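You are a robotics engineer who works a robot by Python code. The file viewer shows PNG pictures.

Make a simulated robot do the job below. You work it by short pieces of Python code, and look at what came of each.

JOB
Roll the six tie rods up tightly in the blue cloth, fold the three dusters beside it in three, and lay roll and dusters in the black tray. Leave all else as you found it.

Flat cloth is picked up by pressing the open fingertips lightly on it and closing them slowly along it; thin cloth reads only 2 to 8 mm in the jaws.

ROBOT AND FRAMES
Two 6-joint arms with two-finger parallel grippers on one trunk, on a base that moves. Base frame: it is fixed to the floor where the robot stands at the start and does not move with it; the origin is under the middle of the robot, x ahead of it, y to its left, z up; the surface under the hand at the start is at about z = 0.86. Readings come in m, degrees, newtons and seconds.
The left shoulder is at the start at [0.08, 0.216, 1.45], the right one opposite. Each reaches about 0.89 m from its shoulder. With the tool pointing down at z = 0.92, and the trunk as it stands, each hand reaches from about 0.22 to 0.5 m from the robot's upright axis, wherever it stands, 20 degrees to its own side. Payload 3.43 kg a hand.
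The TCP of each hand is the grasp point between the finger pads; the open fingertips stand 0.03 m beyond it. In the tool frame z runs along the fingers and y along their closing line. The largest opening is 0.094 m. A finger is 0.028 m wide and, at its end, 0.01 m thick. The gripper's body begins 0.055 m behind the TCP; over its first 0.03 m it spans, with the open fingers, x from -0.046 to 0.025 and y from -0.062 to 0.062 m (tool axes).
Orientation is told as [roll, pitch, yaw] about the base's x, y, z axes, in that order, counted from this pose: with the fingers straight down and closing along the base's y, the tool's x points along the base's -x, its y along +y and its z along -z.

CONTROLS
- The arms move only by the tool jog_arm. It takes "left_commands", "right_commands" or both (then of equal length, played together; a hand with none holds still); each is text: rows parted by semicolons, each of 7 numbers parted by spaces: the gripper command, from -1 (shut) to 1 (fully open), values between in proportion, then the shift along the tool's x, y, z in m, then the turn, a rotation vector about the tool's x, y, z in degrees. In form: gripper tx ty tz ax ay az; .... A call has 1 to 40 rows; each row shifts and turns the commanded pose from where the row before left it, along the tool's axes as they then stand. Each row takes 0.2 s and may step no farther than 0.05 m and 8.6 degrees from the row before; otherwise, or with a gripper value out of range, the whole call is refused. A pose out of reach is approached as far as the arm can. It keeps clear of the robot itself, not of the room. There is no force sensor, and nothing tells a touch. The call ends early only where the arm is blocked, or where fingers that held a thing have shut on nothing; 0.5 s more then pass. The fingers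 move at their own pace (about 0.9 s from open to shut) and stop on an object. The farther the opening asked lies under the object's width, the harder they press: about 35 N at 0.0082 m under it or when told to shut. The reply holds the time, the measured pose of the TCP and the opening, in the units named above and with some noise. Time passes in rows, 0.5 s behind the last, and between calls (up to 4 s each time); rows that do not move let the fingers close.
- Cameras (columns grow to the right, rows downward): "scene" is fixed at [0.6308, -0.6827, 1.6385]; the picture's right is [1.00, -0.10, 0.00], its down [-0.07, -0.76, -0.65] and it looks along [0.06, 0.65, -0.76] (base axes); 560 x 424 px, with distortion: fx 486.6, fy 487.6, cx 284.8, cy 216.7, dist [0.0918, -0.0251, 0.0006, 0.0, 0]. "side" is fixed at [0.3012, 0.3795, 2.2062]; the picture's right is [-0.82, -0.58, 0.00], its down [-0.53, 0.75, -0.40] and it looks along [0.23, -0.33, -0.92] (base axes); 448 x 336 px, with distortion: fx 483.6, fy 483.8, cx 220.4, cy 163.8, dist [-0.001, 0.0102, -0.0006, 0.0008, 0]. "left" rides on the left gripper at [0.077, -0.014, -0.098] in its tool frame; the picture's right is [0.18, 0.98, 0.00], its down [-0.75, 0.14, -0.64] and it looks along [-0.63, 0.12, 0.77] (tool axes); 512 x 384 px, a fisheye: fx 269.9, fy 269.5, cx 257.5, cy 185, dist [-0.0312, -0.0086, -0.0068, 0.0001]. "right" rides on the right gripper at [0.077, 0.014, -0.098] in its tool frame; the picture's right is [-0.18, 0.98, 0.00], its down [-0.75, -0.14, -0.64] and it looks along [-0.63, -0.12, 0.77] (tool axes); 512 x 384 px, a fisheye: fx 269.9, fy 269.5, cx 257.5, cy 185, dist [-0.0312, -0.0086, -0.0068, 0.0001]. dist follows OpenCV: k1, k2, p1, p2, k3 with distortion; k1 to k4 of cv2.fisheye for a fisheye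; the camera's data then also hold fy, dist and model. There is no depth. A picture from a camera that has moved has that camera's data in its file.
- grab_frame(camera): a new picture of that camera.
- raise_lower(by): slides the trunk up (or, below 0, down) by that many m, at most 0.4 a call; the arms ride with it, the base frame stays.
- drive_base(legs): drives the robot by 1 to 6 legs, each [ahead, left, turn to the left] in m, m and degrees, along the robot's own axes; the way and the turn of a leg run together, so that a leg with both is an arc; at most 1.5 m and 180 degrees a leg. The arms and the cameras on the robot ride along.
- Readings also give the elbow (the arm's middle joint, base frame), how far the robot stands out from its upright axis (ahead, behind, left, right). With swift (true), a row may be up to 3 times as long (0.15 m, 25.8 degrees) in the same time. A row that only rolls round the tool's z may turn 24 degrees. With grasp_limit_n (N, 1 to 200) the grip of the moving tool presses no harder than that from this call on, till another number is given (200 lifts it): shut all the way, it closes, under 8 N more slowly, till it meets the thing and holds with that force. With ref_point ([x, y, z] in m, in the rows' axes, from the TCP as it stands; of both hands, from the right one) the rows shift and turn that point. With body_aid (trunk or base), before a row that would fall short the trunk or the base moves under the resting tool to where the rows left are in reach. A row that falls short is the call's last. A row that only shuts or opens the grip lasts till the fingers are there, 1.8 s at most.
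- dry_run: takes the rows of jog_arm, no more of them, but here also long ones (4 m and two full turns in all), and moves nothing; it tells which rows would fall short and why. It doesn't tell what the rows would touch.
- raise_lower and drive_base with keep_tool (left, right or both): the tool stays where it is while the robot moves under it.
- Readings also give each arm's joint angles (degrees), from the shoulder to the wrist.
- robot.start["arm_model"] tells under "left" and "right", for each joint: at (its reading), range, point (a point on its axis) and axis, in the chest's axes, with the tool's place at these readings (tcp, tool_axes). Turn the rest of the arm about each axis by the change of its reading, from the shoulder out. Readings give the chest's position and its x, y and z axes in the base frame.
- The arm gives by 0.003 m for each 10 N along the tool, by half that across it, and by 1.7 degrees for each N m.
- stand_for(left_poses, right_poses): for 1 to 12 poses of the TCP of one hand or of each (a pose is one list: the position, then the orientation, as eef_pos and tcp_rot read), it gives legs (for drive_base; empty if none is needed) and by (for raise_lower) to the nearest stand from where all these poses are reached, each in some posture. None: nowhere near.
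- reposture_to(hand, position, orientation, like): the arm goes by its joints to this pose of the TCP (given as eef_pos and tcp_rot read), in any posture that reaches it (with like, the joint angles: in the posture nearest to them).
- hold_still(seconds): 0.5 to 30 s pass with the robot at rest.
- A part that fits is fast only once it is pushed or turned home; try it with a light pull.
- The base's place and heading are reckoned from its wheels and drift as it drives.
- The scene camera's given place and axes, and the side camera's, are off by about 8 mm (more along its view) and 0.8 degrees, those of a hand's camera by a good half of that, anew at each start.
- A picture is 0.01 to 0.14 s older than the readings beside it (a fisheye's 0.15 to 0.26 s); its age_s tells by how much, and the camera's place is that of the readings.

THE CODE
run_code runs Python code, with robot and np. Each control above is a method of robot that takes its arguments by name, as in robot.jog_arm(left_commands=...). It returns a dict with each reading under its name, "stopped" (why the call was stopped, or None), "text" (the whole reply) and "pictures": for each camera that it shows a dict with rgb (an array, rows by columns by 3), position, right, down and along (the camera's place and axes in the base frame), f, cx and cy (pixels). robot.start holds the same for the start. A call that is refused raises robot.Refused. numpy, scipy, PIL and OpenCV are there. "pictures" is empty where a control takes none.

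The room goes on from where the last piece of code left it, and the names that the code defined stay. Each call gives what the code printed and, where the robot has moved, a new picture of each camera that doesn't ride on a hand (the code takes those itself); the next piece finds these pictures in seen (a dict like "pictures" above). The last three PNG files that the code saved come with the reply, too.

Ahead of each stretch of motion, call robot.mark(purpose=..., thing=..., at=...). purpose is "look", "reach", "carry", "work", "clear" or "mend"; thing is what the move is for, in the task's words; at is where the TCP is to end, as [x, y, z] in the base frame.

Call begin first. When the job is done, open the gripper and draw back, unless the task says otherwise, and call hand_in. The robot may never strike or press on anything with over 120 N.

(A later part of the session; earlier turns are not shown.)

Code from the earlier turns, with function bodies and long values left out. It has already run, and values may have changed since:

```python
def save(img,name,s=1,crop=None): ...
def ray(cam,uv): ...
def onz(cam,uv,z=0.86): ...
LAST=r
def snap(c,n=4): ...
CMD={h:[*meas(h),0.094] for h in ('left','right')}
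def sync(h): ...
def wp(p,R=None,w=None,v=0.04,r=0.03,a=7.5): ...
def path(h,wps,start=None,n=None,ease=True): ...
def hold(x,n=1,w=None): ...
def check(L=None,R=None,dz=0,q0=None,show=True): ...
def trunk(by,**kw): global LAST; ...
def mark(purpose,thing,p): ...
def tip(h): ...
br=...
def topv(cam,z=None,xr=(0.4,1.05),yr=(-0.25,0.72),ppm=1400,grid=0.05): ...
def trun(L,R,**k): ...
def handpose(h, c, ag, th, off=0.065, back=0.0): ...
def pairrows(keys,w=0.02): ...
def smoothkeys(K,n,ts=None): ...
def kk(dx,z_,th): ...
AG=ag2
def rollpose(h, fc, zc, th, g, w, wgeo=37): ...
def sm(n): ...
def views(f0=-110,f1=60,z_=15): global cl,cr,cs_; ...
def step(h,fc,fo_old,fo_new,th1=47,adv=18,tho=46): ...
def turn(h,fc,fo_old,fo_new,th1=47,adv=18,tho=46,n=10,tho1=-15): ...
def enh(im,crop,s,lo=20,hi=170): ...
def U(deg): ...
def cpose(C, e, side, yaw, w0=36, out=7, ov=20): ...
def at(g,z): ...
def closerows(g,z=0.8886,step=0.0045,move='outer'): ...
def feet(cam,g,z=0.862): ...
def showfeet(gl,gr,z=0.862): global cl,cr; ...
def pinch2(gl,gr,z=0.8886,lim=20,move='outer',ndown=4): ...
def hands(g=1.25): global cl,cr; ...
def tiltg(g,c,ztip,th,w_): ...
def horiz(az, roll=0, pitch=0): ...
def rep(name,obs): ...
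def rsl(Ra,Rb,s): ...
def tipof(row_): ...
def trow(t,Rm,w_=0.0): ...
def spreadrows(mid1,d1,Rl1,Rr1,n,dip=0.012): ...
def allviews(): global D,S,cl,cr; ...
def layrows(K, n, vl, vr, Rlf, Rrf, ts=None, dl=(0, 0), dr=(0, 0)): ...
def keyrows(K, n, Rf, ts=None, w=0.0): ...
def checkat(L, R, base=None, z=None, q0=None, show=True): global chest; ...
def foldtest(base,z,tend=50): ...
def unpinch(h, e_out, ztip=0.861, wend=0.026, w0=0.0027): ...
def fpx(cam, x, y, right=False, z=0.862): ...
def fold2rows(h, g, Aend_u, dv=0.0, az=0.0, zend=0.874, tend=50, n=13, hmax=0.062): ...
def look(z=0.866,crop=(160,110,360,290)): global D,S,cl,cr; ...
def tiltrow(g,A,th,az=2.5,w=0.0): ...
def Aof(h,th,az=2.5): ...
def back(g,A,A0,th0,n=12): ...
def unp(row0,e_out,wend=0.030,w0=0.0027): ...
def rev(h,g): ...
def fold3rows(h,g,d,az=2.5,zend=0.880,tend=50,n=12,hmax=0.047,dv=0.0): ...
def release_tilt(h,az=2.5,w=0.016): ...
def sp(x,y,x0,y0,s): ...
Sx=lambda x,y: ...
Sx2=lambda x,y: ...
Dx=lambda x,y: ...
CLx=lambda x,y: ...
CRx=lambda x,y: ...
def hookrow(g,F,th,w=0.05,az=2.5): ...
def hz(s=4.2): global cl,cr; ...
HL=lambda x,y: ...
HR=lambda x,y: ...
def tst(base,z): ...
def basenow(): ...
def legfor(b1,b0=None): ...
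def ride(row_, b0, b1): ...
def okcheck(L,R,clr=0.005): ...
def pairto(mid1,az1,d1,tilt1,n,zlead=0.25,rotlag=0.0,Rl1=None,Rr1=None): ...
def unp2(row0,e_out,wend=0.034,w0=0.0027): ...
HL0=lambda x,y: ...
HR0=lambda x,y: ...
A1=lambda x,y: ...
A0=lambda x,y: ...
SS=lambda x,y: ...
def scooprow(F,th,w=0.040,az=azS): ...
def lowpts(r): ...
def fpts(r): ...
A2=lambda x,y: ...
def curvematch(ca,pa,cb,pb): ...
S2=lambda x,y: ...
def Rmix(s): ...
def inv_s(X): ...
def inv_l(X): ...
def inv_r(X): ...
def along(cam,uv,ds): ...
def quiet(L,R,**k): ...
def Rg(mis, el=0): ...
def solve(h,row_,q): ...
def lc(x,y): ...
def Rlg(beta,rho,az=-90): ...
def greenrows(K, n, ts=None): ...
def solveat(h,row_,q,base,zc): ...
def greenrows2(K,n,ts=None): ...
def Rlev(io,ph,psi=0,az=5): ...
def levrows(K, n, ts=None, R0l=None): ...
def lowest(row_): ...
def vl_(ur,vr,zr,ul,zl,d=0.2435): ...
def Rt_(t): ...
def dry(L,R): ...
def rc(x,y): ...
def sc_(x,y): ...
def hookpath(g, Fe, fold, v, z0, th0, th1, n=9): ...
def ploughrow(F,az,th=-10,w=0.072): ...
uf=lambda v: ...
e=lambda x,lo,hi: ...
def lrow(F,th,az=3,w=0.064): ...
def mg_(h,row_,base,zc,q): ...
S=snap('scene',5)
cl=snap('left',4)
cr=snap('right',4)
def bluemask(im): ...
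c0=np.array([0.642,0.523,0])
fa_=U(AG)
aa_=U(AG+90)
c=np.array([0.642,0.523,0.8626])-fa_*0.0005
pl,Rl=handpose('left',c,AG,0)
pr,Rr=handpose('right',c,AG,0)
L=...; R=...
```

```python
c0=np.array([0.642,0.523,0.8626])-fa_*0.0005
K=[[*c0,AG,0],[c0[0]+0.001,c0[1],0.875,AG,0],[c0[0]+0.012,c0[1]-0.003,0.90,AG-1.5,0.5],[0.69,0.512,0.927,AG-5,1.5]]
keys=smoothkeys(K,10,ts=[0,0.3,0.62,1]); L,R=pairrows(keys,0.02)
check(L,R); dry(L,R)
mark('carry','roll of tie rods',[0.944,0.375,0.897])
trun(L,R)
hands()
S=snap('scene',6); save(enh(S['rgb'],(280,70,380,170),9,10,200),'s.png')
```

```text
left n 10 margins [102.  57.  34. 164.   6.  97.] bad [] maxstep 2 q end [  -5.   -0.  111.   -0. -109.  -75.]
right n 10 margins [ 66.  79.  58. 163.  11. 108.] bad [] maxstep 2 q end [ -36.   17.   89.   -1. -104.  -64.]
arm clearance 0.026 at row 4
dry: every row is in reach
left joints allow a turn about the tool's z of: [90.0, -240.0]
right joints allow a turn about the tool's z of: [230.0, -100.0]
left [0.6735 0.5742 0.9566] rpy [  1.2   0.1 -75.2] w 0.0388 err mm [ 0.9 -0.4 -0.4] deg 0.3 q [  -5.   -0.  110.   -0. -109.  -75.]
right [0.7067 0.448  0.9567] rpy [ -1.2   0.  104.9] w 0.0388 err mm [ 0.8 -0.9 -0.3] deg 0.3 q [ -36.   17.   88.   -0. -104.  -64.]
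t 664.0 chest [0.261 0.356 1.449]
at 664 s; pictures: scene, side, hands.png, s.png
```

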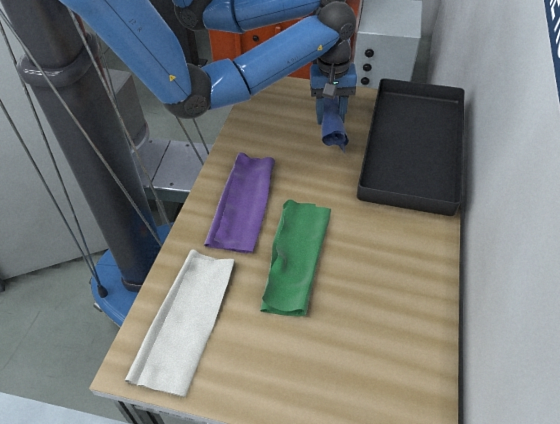

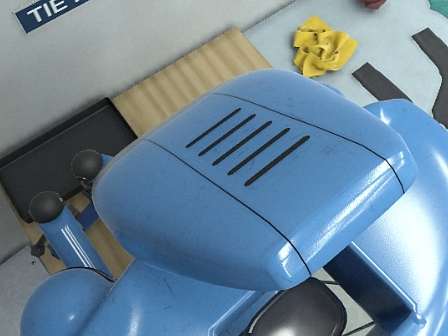

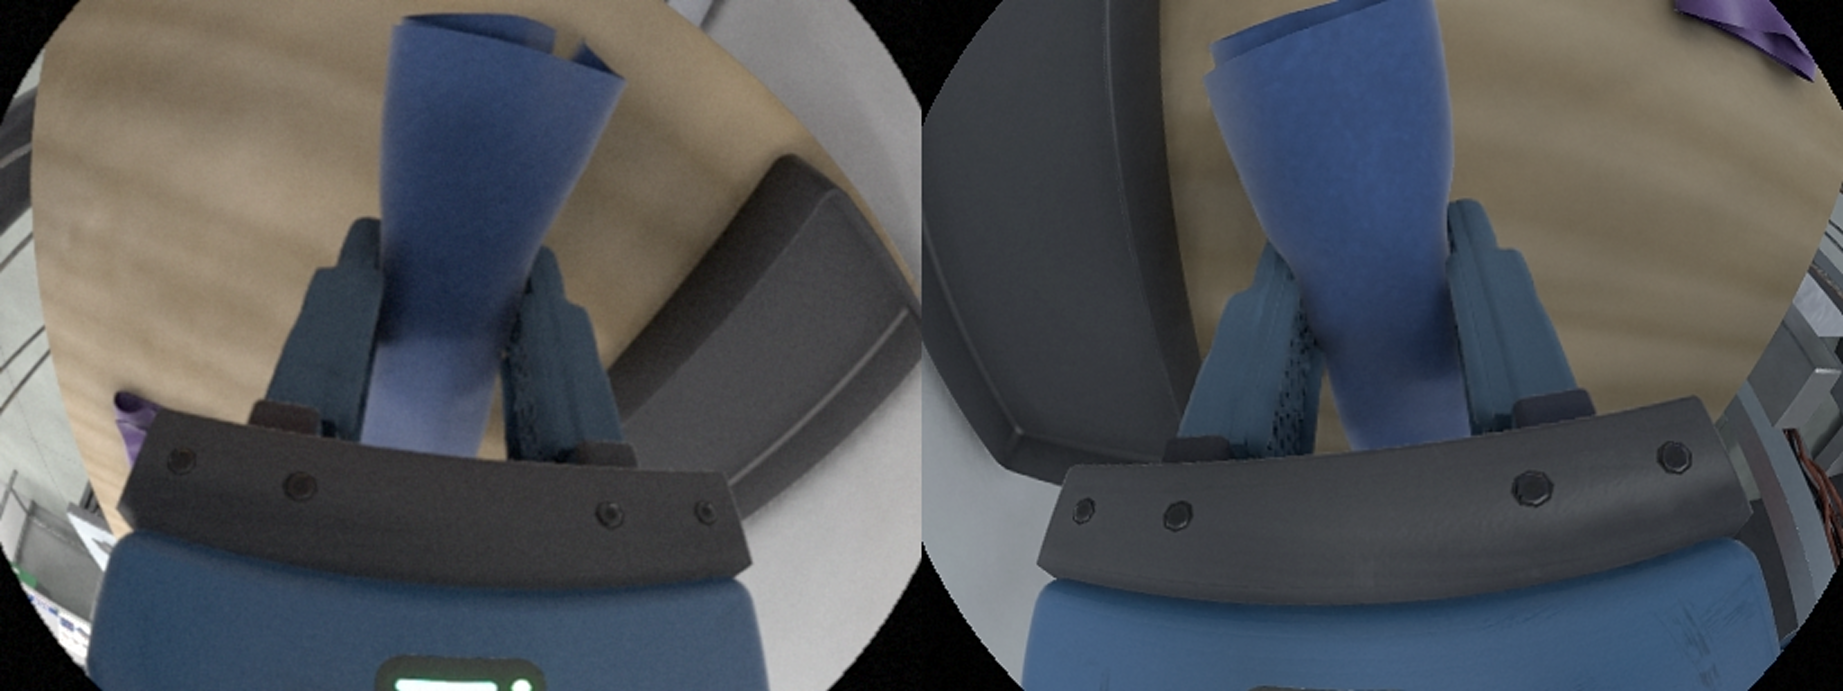

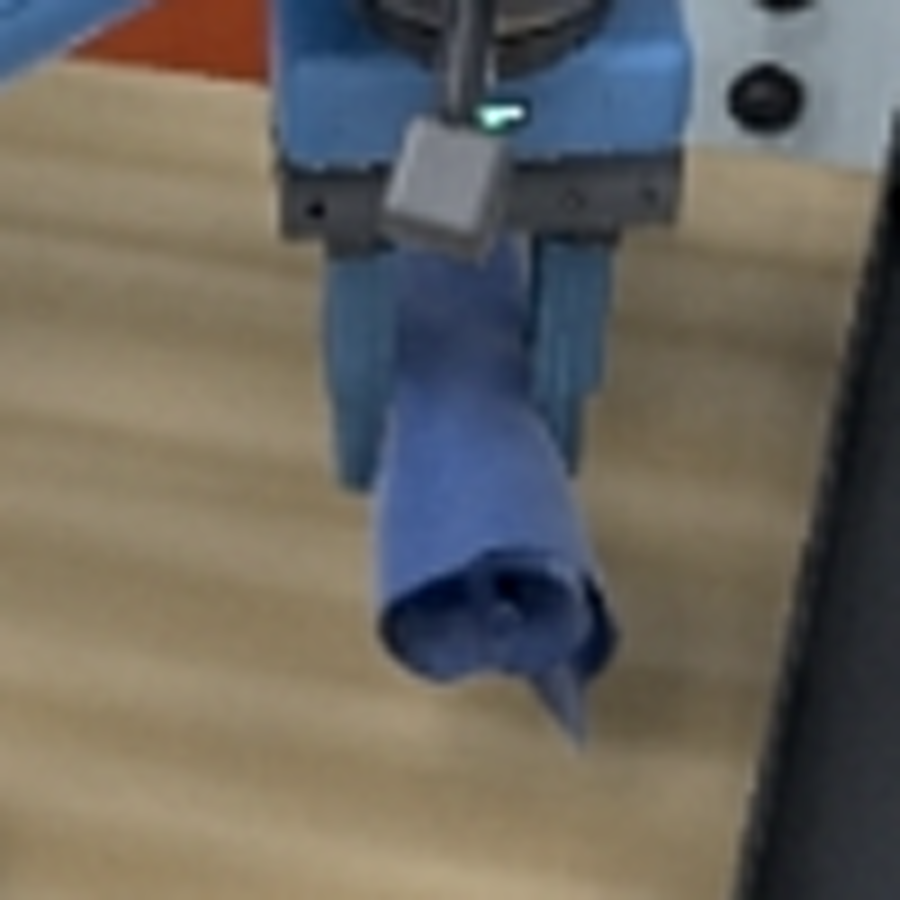

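```python
K=[[0.69,0.512,0.927,AG-5,1.5],[0.745,0.497,0.947,AG-9,2.5],[0.83,0.47,0.956,4.5,4.5],[0.91,0.446,0.956,0,6]]
keys=smoothkeys(K,13,ts=[0,0.3,0.63,1]); L,R=pairrows(keys,0.02)
q_=check(L,R); dry(L,R)
K2=[[0.91,0.446,0.894,0,6],[0.925,0.446,0.883,0,6],[0.947,0.446,0.870,0,6]]
L2,R2_=pairrows(smoothkeys(K2,7),0.02)
checkat(L2,R2_,z=1.387,q0=q_)
trun(L,R)
hands()
S=snap('scene',6); save(enh(S['rgb'],(340,60,480,230),6,5,170),'s.png')
```

```text
left n 13 margins [ 96.  67.  37. 163.   5.  89.] bad [] maxstep 6 q end [-11.  37.  61.  -1. -92. -83.]
right n 13 margins [ 71.  83.  55. 162.  10. 106.] bad [] maxstep 4 q end [-19.  39.  57.  -2. -91. -66.]
arm clearance 0.026 at row 1
dry: every row is in reach
left n 7 margins [ 96.  77.  36. 163.  24.  88.] bad [] maxstep 5 q end [-11.  47.  38.  -1. -79. -84.]
right n 7 margins [ 88.  74.  30. 162.  25. 105.] bad [] maxstep 5 q end [-18.  50.  32.  -2. -77. -67.]
arm clearance 0.026 at row 1
left joints allow a turn about the tool's z of: [80.0, -250.0]
right joints allow a turn about the tool's z of: [230.0, -100.0]
left [0.9082 0.5099 0.9839] rpy [  5.5   0.2 -90. ] w 0.0388 err mm [ 1.4 -1.1 -1.9] deg 0.5 q [-12.  38.  60.  -1. -92. -83.]
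right [0.9075 0.3795 0.9849] rpy [-6.  -0.1 90. ] w 0.0388 err mm [ 0.6 -1.5 -0.9] deg 0.1 q [-19.  39.  57.  -2. -91. -66.]
t 667.6 chest [0.261 0.356 1.449]
at 668 s; pictures: scene, side, hands.png, s.png
```

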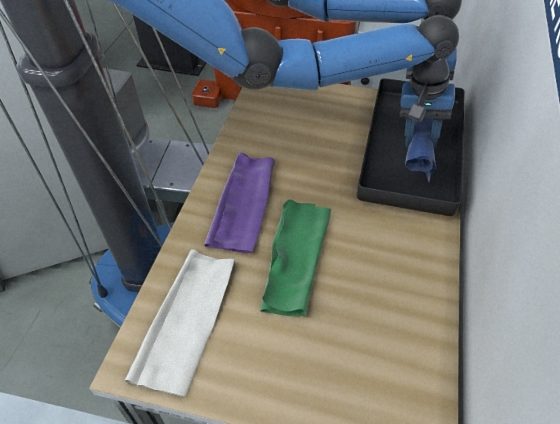

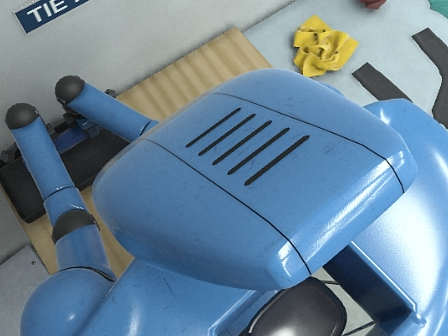

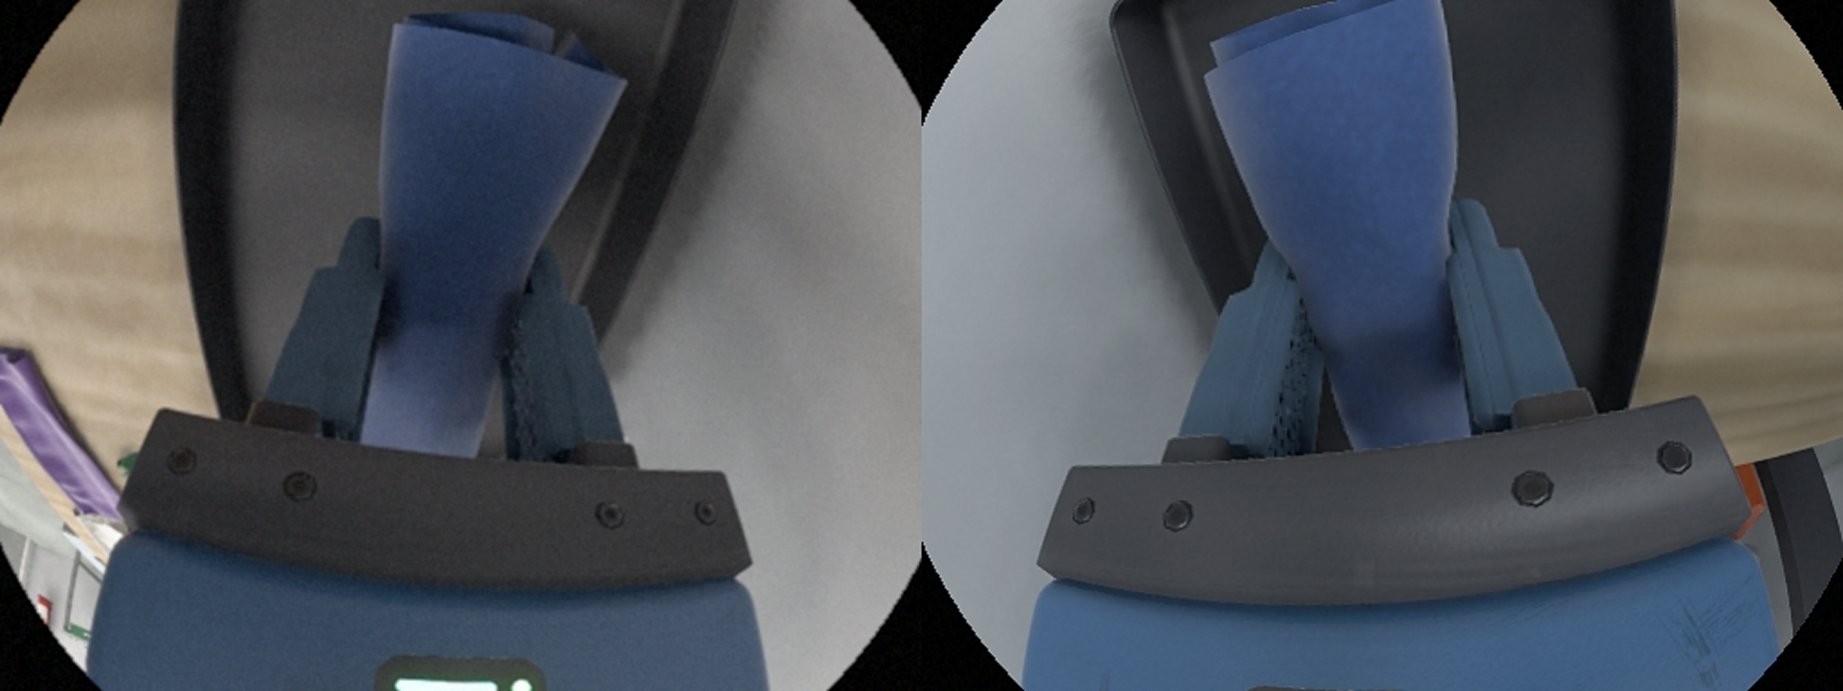

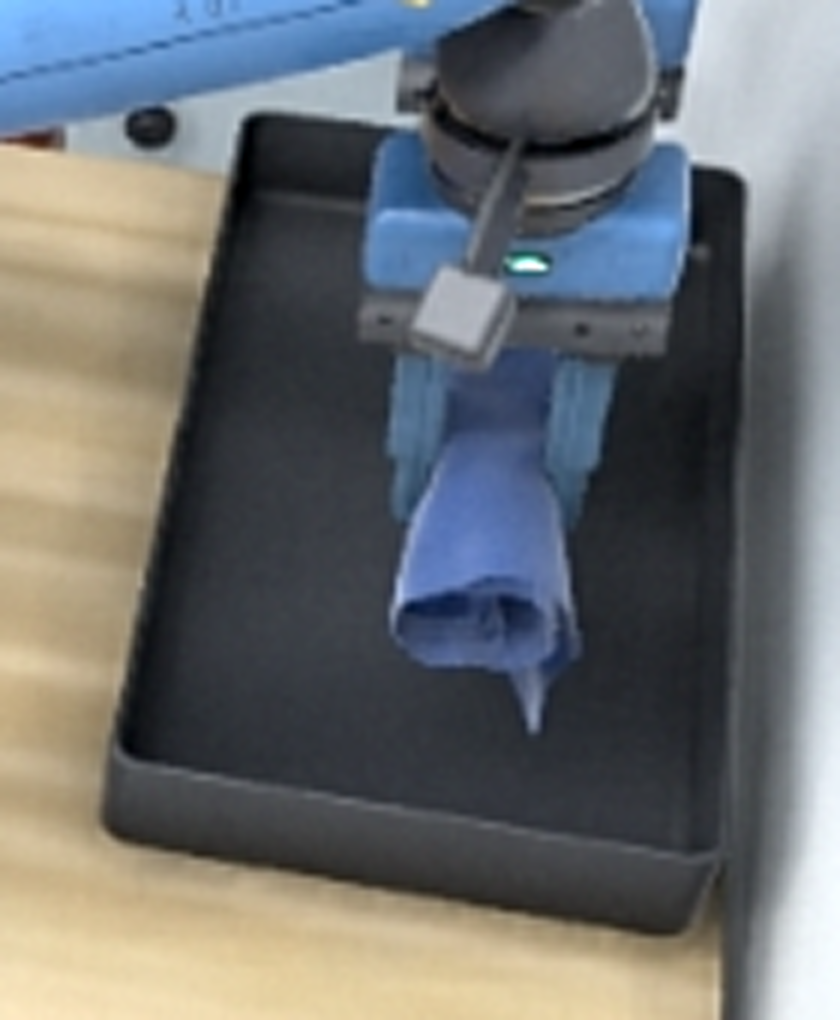

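```python
cl=snap('left',5); cr=snap('right',5)
save(np.vstack([br(topv(cr,0.902,xr=(.78,1.04),yr=(.25,.72),ppm=2200,grid=0.02),2.0),br(topv(cl,0.902,xr=(.78,1.04),yr=(.25,.72),ppm=2200,grid=0.02),2.0)]),'top.png')
d=ray(S,sp(535,737,340,60,6)); p0=np.array(S['position'])
for v in (0.31,0.32,0.33): print(v,(p0+d*(v-p0[1])/d[1]).round(3))
d=ray(S,sp(470,668,340,60,6))
for v in (0.31,0.32,0.33): print('bottom',v,(p0+d*(v-p0[1])/d[1]).round(3))
d=ray(S,sp(490,578,340,60,6))
for v in (0.31,0.32,0.33): print('top',v,(p0+d*(v-p0[1])/d[1]).round(3))
```

```text
0.31 [0.94  0.31  0.918]
0.32 [0.941 0.32  0.909]
0.33 [0.943 0.33  0.899]
bottom 0.31 [0.912 0.31  0.945]
bottom 0.32 [0.914 0.32  0.936]
bottom 0.33 [0.915 0.33  0.927]
top 0.31 [0.91  0.31  0.986]
top 0.32 [0.912 0.32  0.977]
top 0.33 [0.913 0.33  0.969]
at 668 s; pictures: top.png
```

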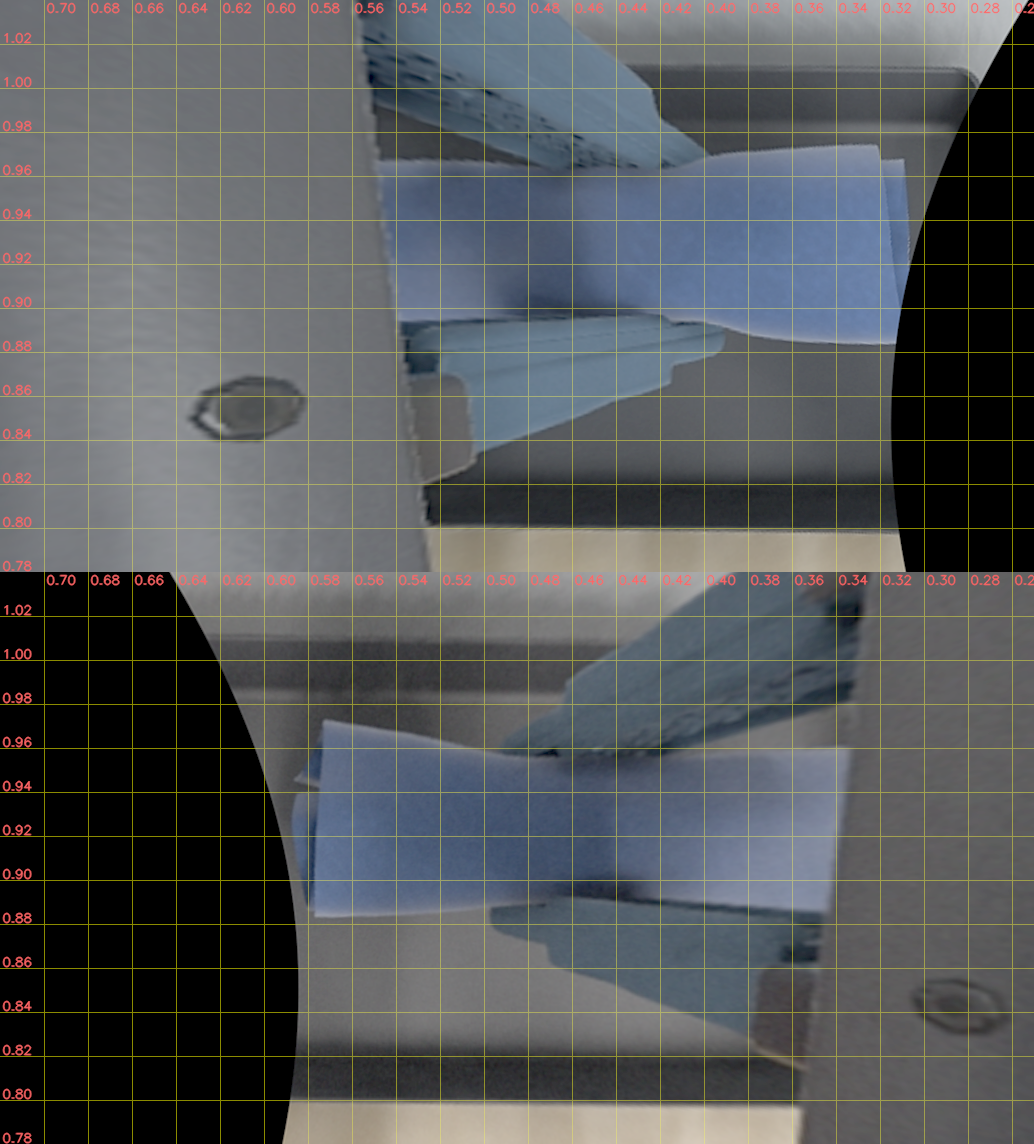

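```python
mark('carry','roll of tie rods',[0.946,0.381,0.899])
trunk(-0.056)
K2=[[0.91,0.446,0.900,0,6],[0.927,0.446,0.888,0,6],[0.940,0.446,0.877,0,6],[0.949,0.446,0.8695,0,6]]
L,R=pairrows(smoothkeys(K2,8,ts=[0,0.4,0.72,1]),0.02)
check(L,R); dry(L,R)
trun(L,R)
hands()
S=snap('scene',6); save(enh(S['rgb'],(370,110,480,230),8,5,170),'s.png')
```

```text
left [0.9078 0.5098 0.9284] rpy [  5.5   0.3 -90. ] w 0.0388 err mm [ 1.  -1.2 -1.4] deg 0.6 q [-12.  38.  60.  -1. -92. -83.]
right [0.9074 0.3795 0.9296] rpy [-6.  -0.1 90. ] w 0.0388 err mm [ 0.5 -1.5 -0.2] deg 0.1 q [-19.  39.  57.  -2. -91. -66.]
t 669.5 chest [0.261 0.355 1.393]
left n 8 margins [ 96.  76.  32. 163.  24.  88.] bad [] maxstep 5 q end [-11.  48.  34.  -1. -77. -84.]
right n 8 margins [ 88.  72.  25. 162.  25. 105.] bad [] maxstep 5 q end [-18.  52.  27.  -2. -74. -67.]
arm clearance 0.026 at row 1
dry: every row is in reach
left joints allow a turn about the tool's z of: [80.0, -250.0]
right joints allow a turn about the tool's z of: [240.0, -100.0]
left [0.9462 0.51   0.8999] rpy [  5.5   0.3 -90.1] w 0.0388 err mm [ 0.3 -1.   0.6] deg 0.6 q [-11.  50.  32.  -1. -76. -84.]
right [0.9456 0.3797 0.9003] rpy [-6.2 -0.1 89.9] w 0.0388 err mm [-0.3 -1.3  1. ] deg 0.3 q [-18.  51.  28.  -2. -74. -67.]
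t 671.8 chest [0.259 0.355 1.394]
at 672 s; pictures: scene, side, hands.png, s.png
```

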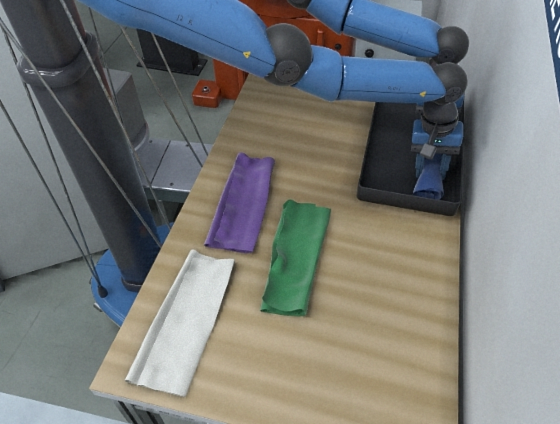

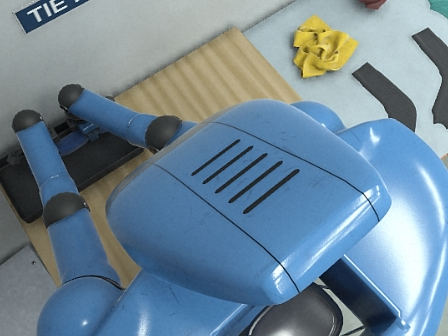

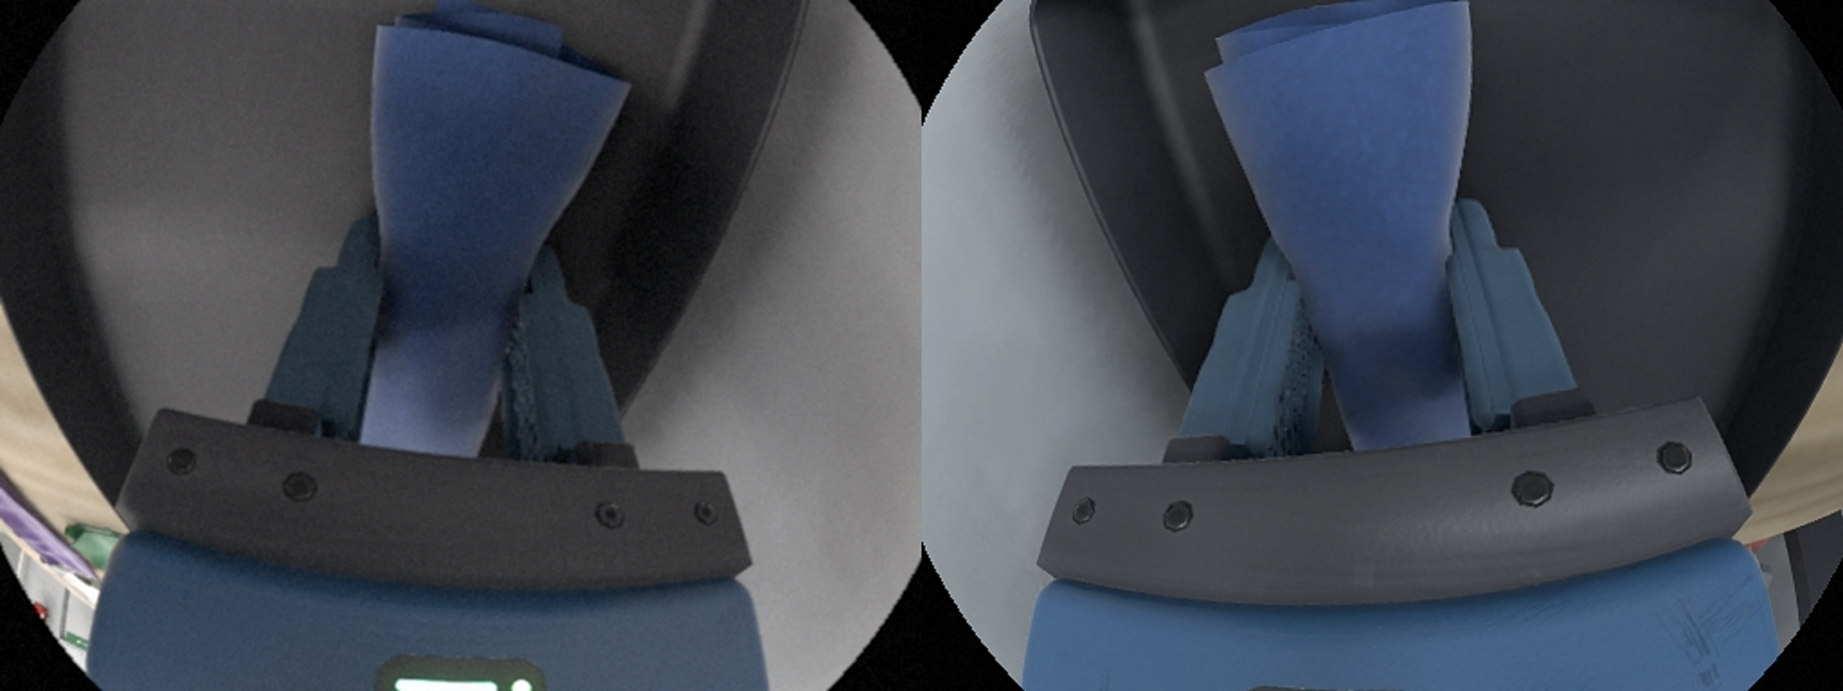

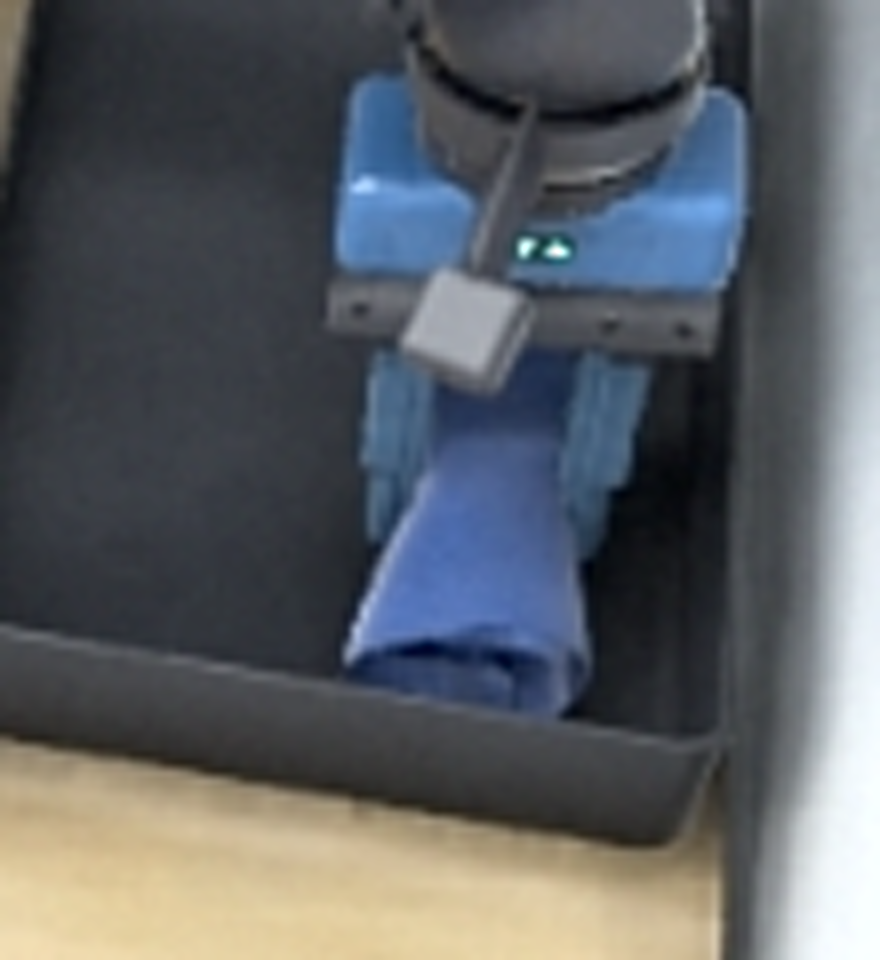

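```python
L=hold(CMD['left'],1,0.061); R=hold(CMD['right'],1,0.061)
mark('clear','roll of tie rods',[0.946,0.381,0.975])
trun(L,R)
print(LAST['left_width'],LAST['right_width'])
assert min(LAST['left_width'],LAST['right_width'])>0.055
trunk(0.072)
hands()
S=snap('scene',6); save(enh(S['rgb'],(350,80,480,230),7,5,170),'s.png')
```

```text
left joints allow a turn about the tool's z of: [80.0, -250.0]
right joints allow a turn about the tool's z of: [240.0, -100.0]
left [0.9467 0.51   0.8976] rpy [  5.4   0.3 -90.1] w 0.0608 err mm [ 0.8 -1.  -1.7] deg 0.7 q [-11.  50.  31.  -1. -76. -84.]
right [0.9463 0.3798 0.8984] rpy [-5.9  0.  89.9] w 0.0604 err mm [ 0.5 -1.2 -0.9] deg 0.2 q [-18.  52.  27.  -2. -74. -67.]
t 672.5 chest [0.261 0.355 1.393]
0.0608 0.0604
left [0.9461 0.5098 0.9695] rpy [  5.7   0.2 -90.1] w 0.0608 err mm [ 0.3 -1.2 -1.8] deg 0.4 q [-11.  49.  33.  -1. -76. -84.]
right [0.9463 0.3797 0.9707] rpy [-5.9  0.  89.9] w 0.0604 err mm [ 0.5 -1.3 -0.6] deg 0.2 q [-18.  52.  27.  -2. -74. -67.]
t 674.2 chest [0.26  0.355 1.464]
at 674 s; pictures: scene, side, hands.png, s.png
```

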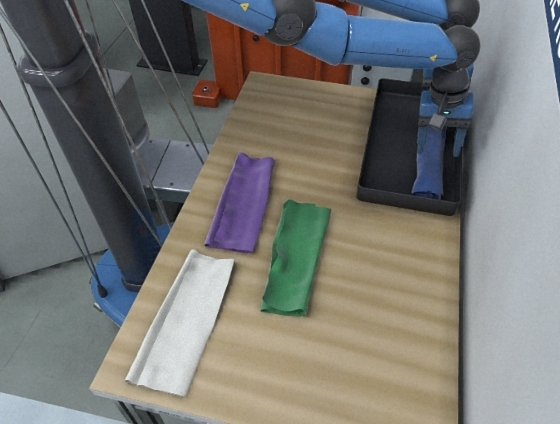

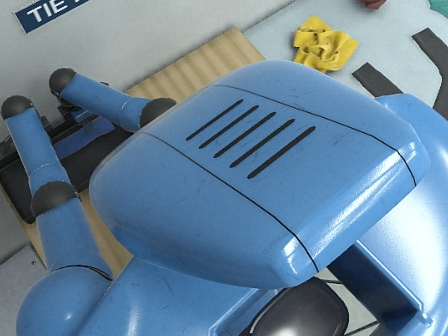

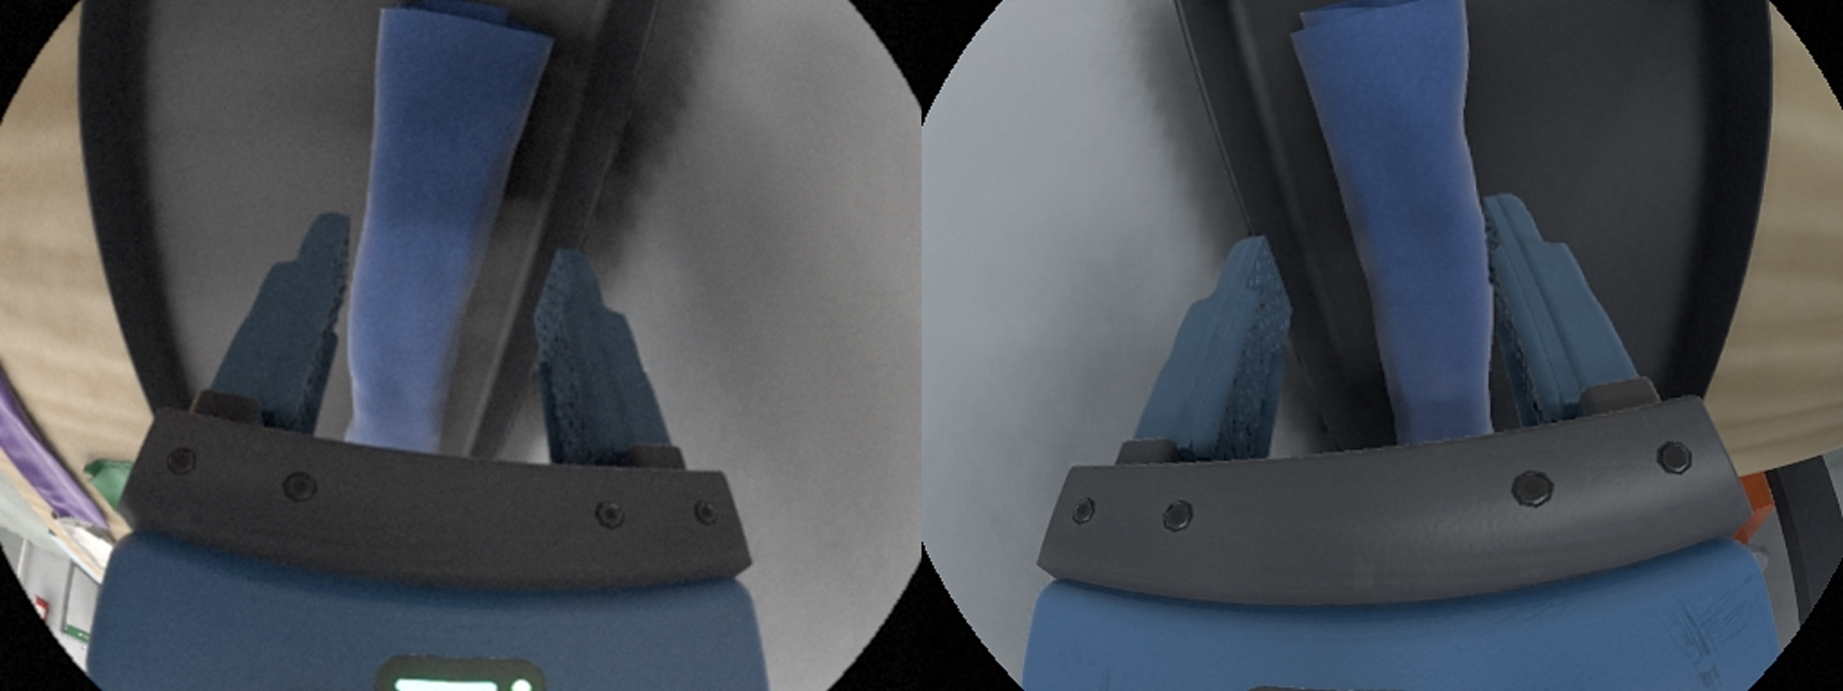

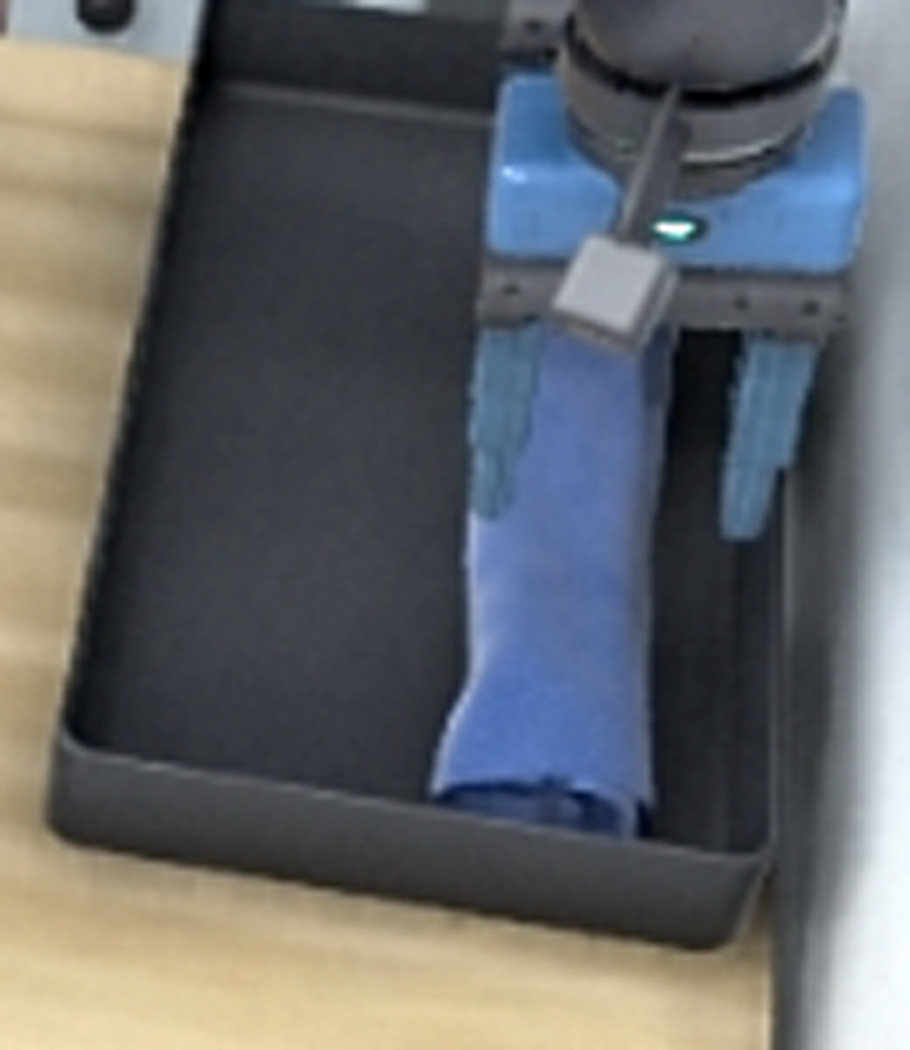

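```python
cl=snap('left',5); cr=snap('right',5); S=snap('scene',8)
save(np.vstack([br(topv(cr,0.875,xr=(.78,1.04),yr=(.25,.72),ppm=2200,grid=0.02),1.8),br(topv(cl,0.875,xr=(.78,1.04),yr=(.25,.72),ppm=2200,grid=0.02),1.8)]),'top.png')
save(br(topv(S,0.864,xr=(.46,.80),yr=(-.24,.39),ppm=2400,grid=0.02),1.15),'top2.png')
```

```text
at 674 s; pictures: top.png, top2.png
```

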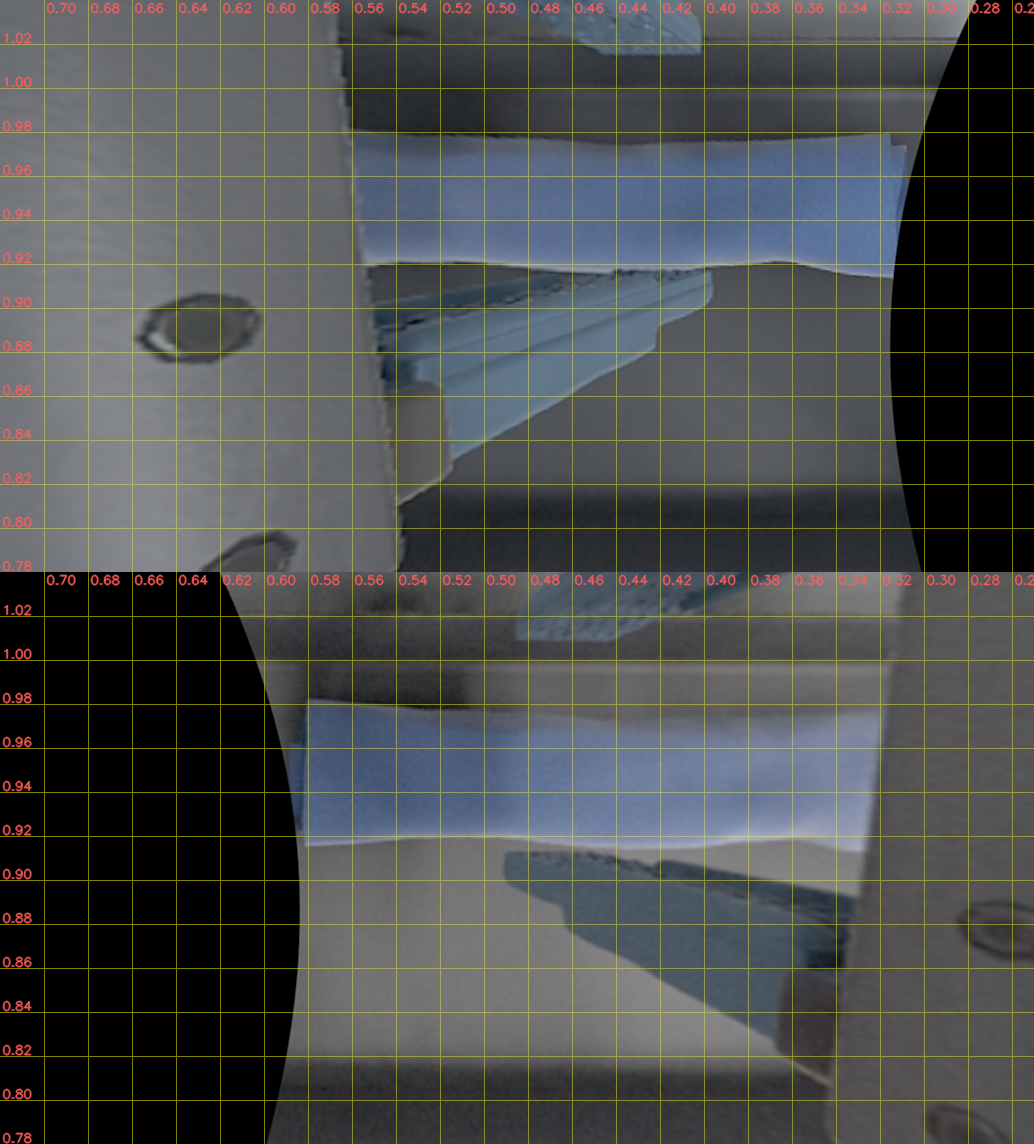

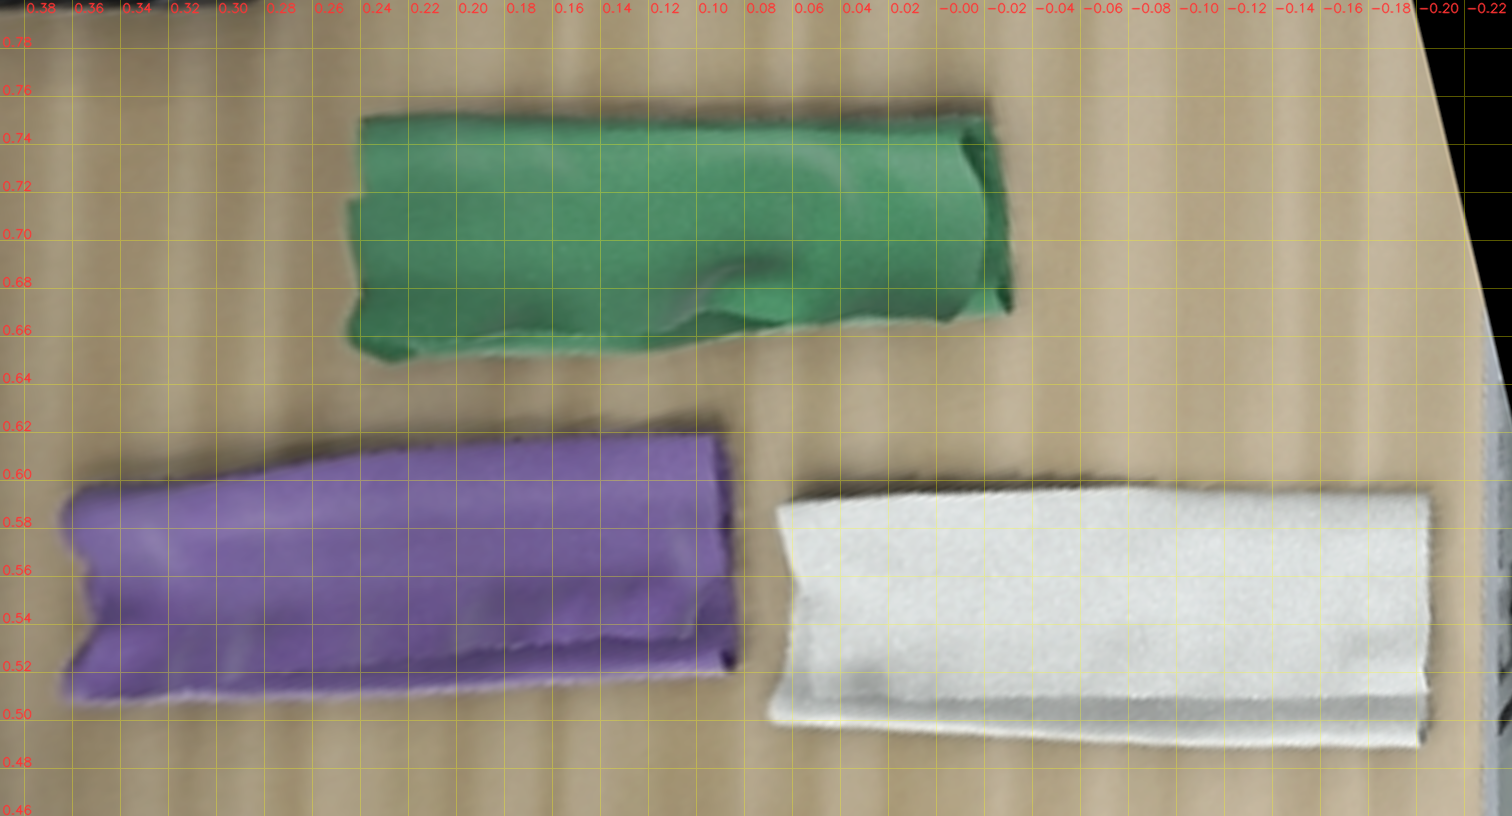

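```python
import os,glob
print(os.getcwd(),sorted(glob.glob('*.png'))[:80])
p0=robot.start['pictures']; print(p0.keys())
save(p0['scene']['rgb'],'start.png',2.5)
save(enh(S['rgb'],(395,130,460,215),12,10,210),'s.png')
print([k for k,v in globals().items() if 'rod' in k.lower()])
```

```text
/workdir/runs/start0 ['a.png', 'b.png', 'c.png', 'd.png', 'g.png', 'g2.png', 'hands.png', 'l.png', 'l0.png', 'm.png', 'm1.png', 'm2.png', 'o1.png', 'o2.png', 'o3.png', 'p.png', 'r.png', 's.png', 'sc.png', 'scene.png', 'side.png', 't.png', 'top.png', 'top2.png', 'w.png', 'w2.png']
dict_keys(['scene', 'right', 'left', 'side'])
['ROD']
at 674 s; pictures: start.png, s.png
```

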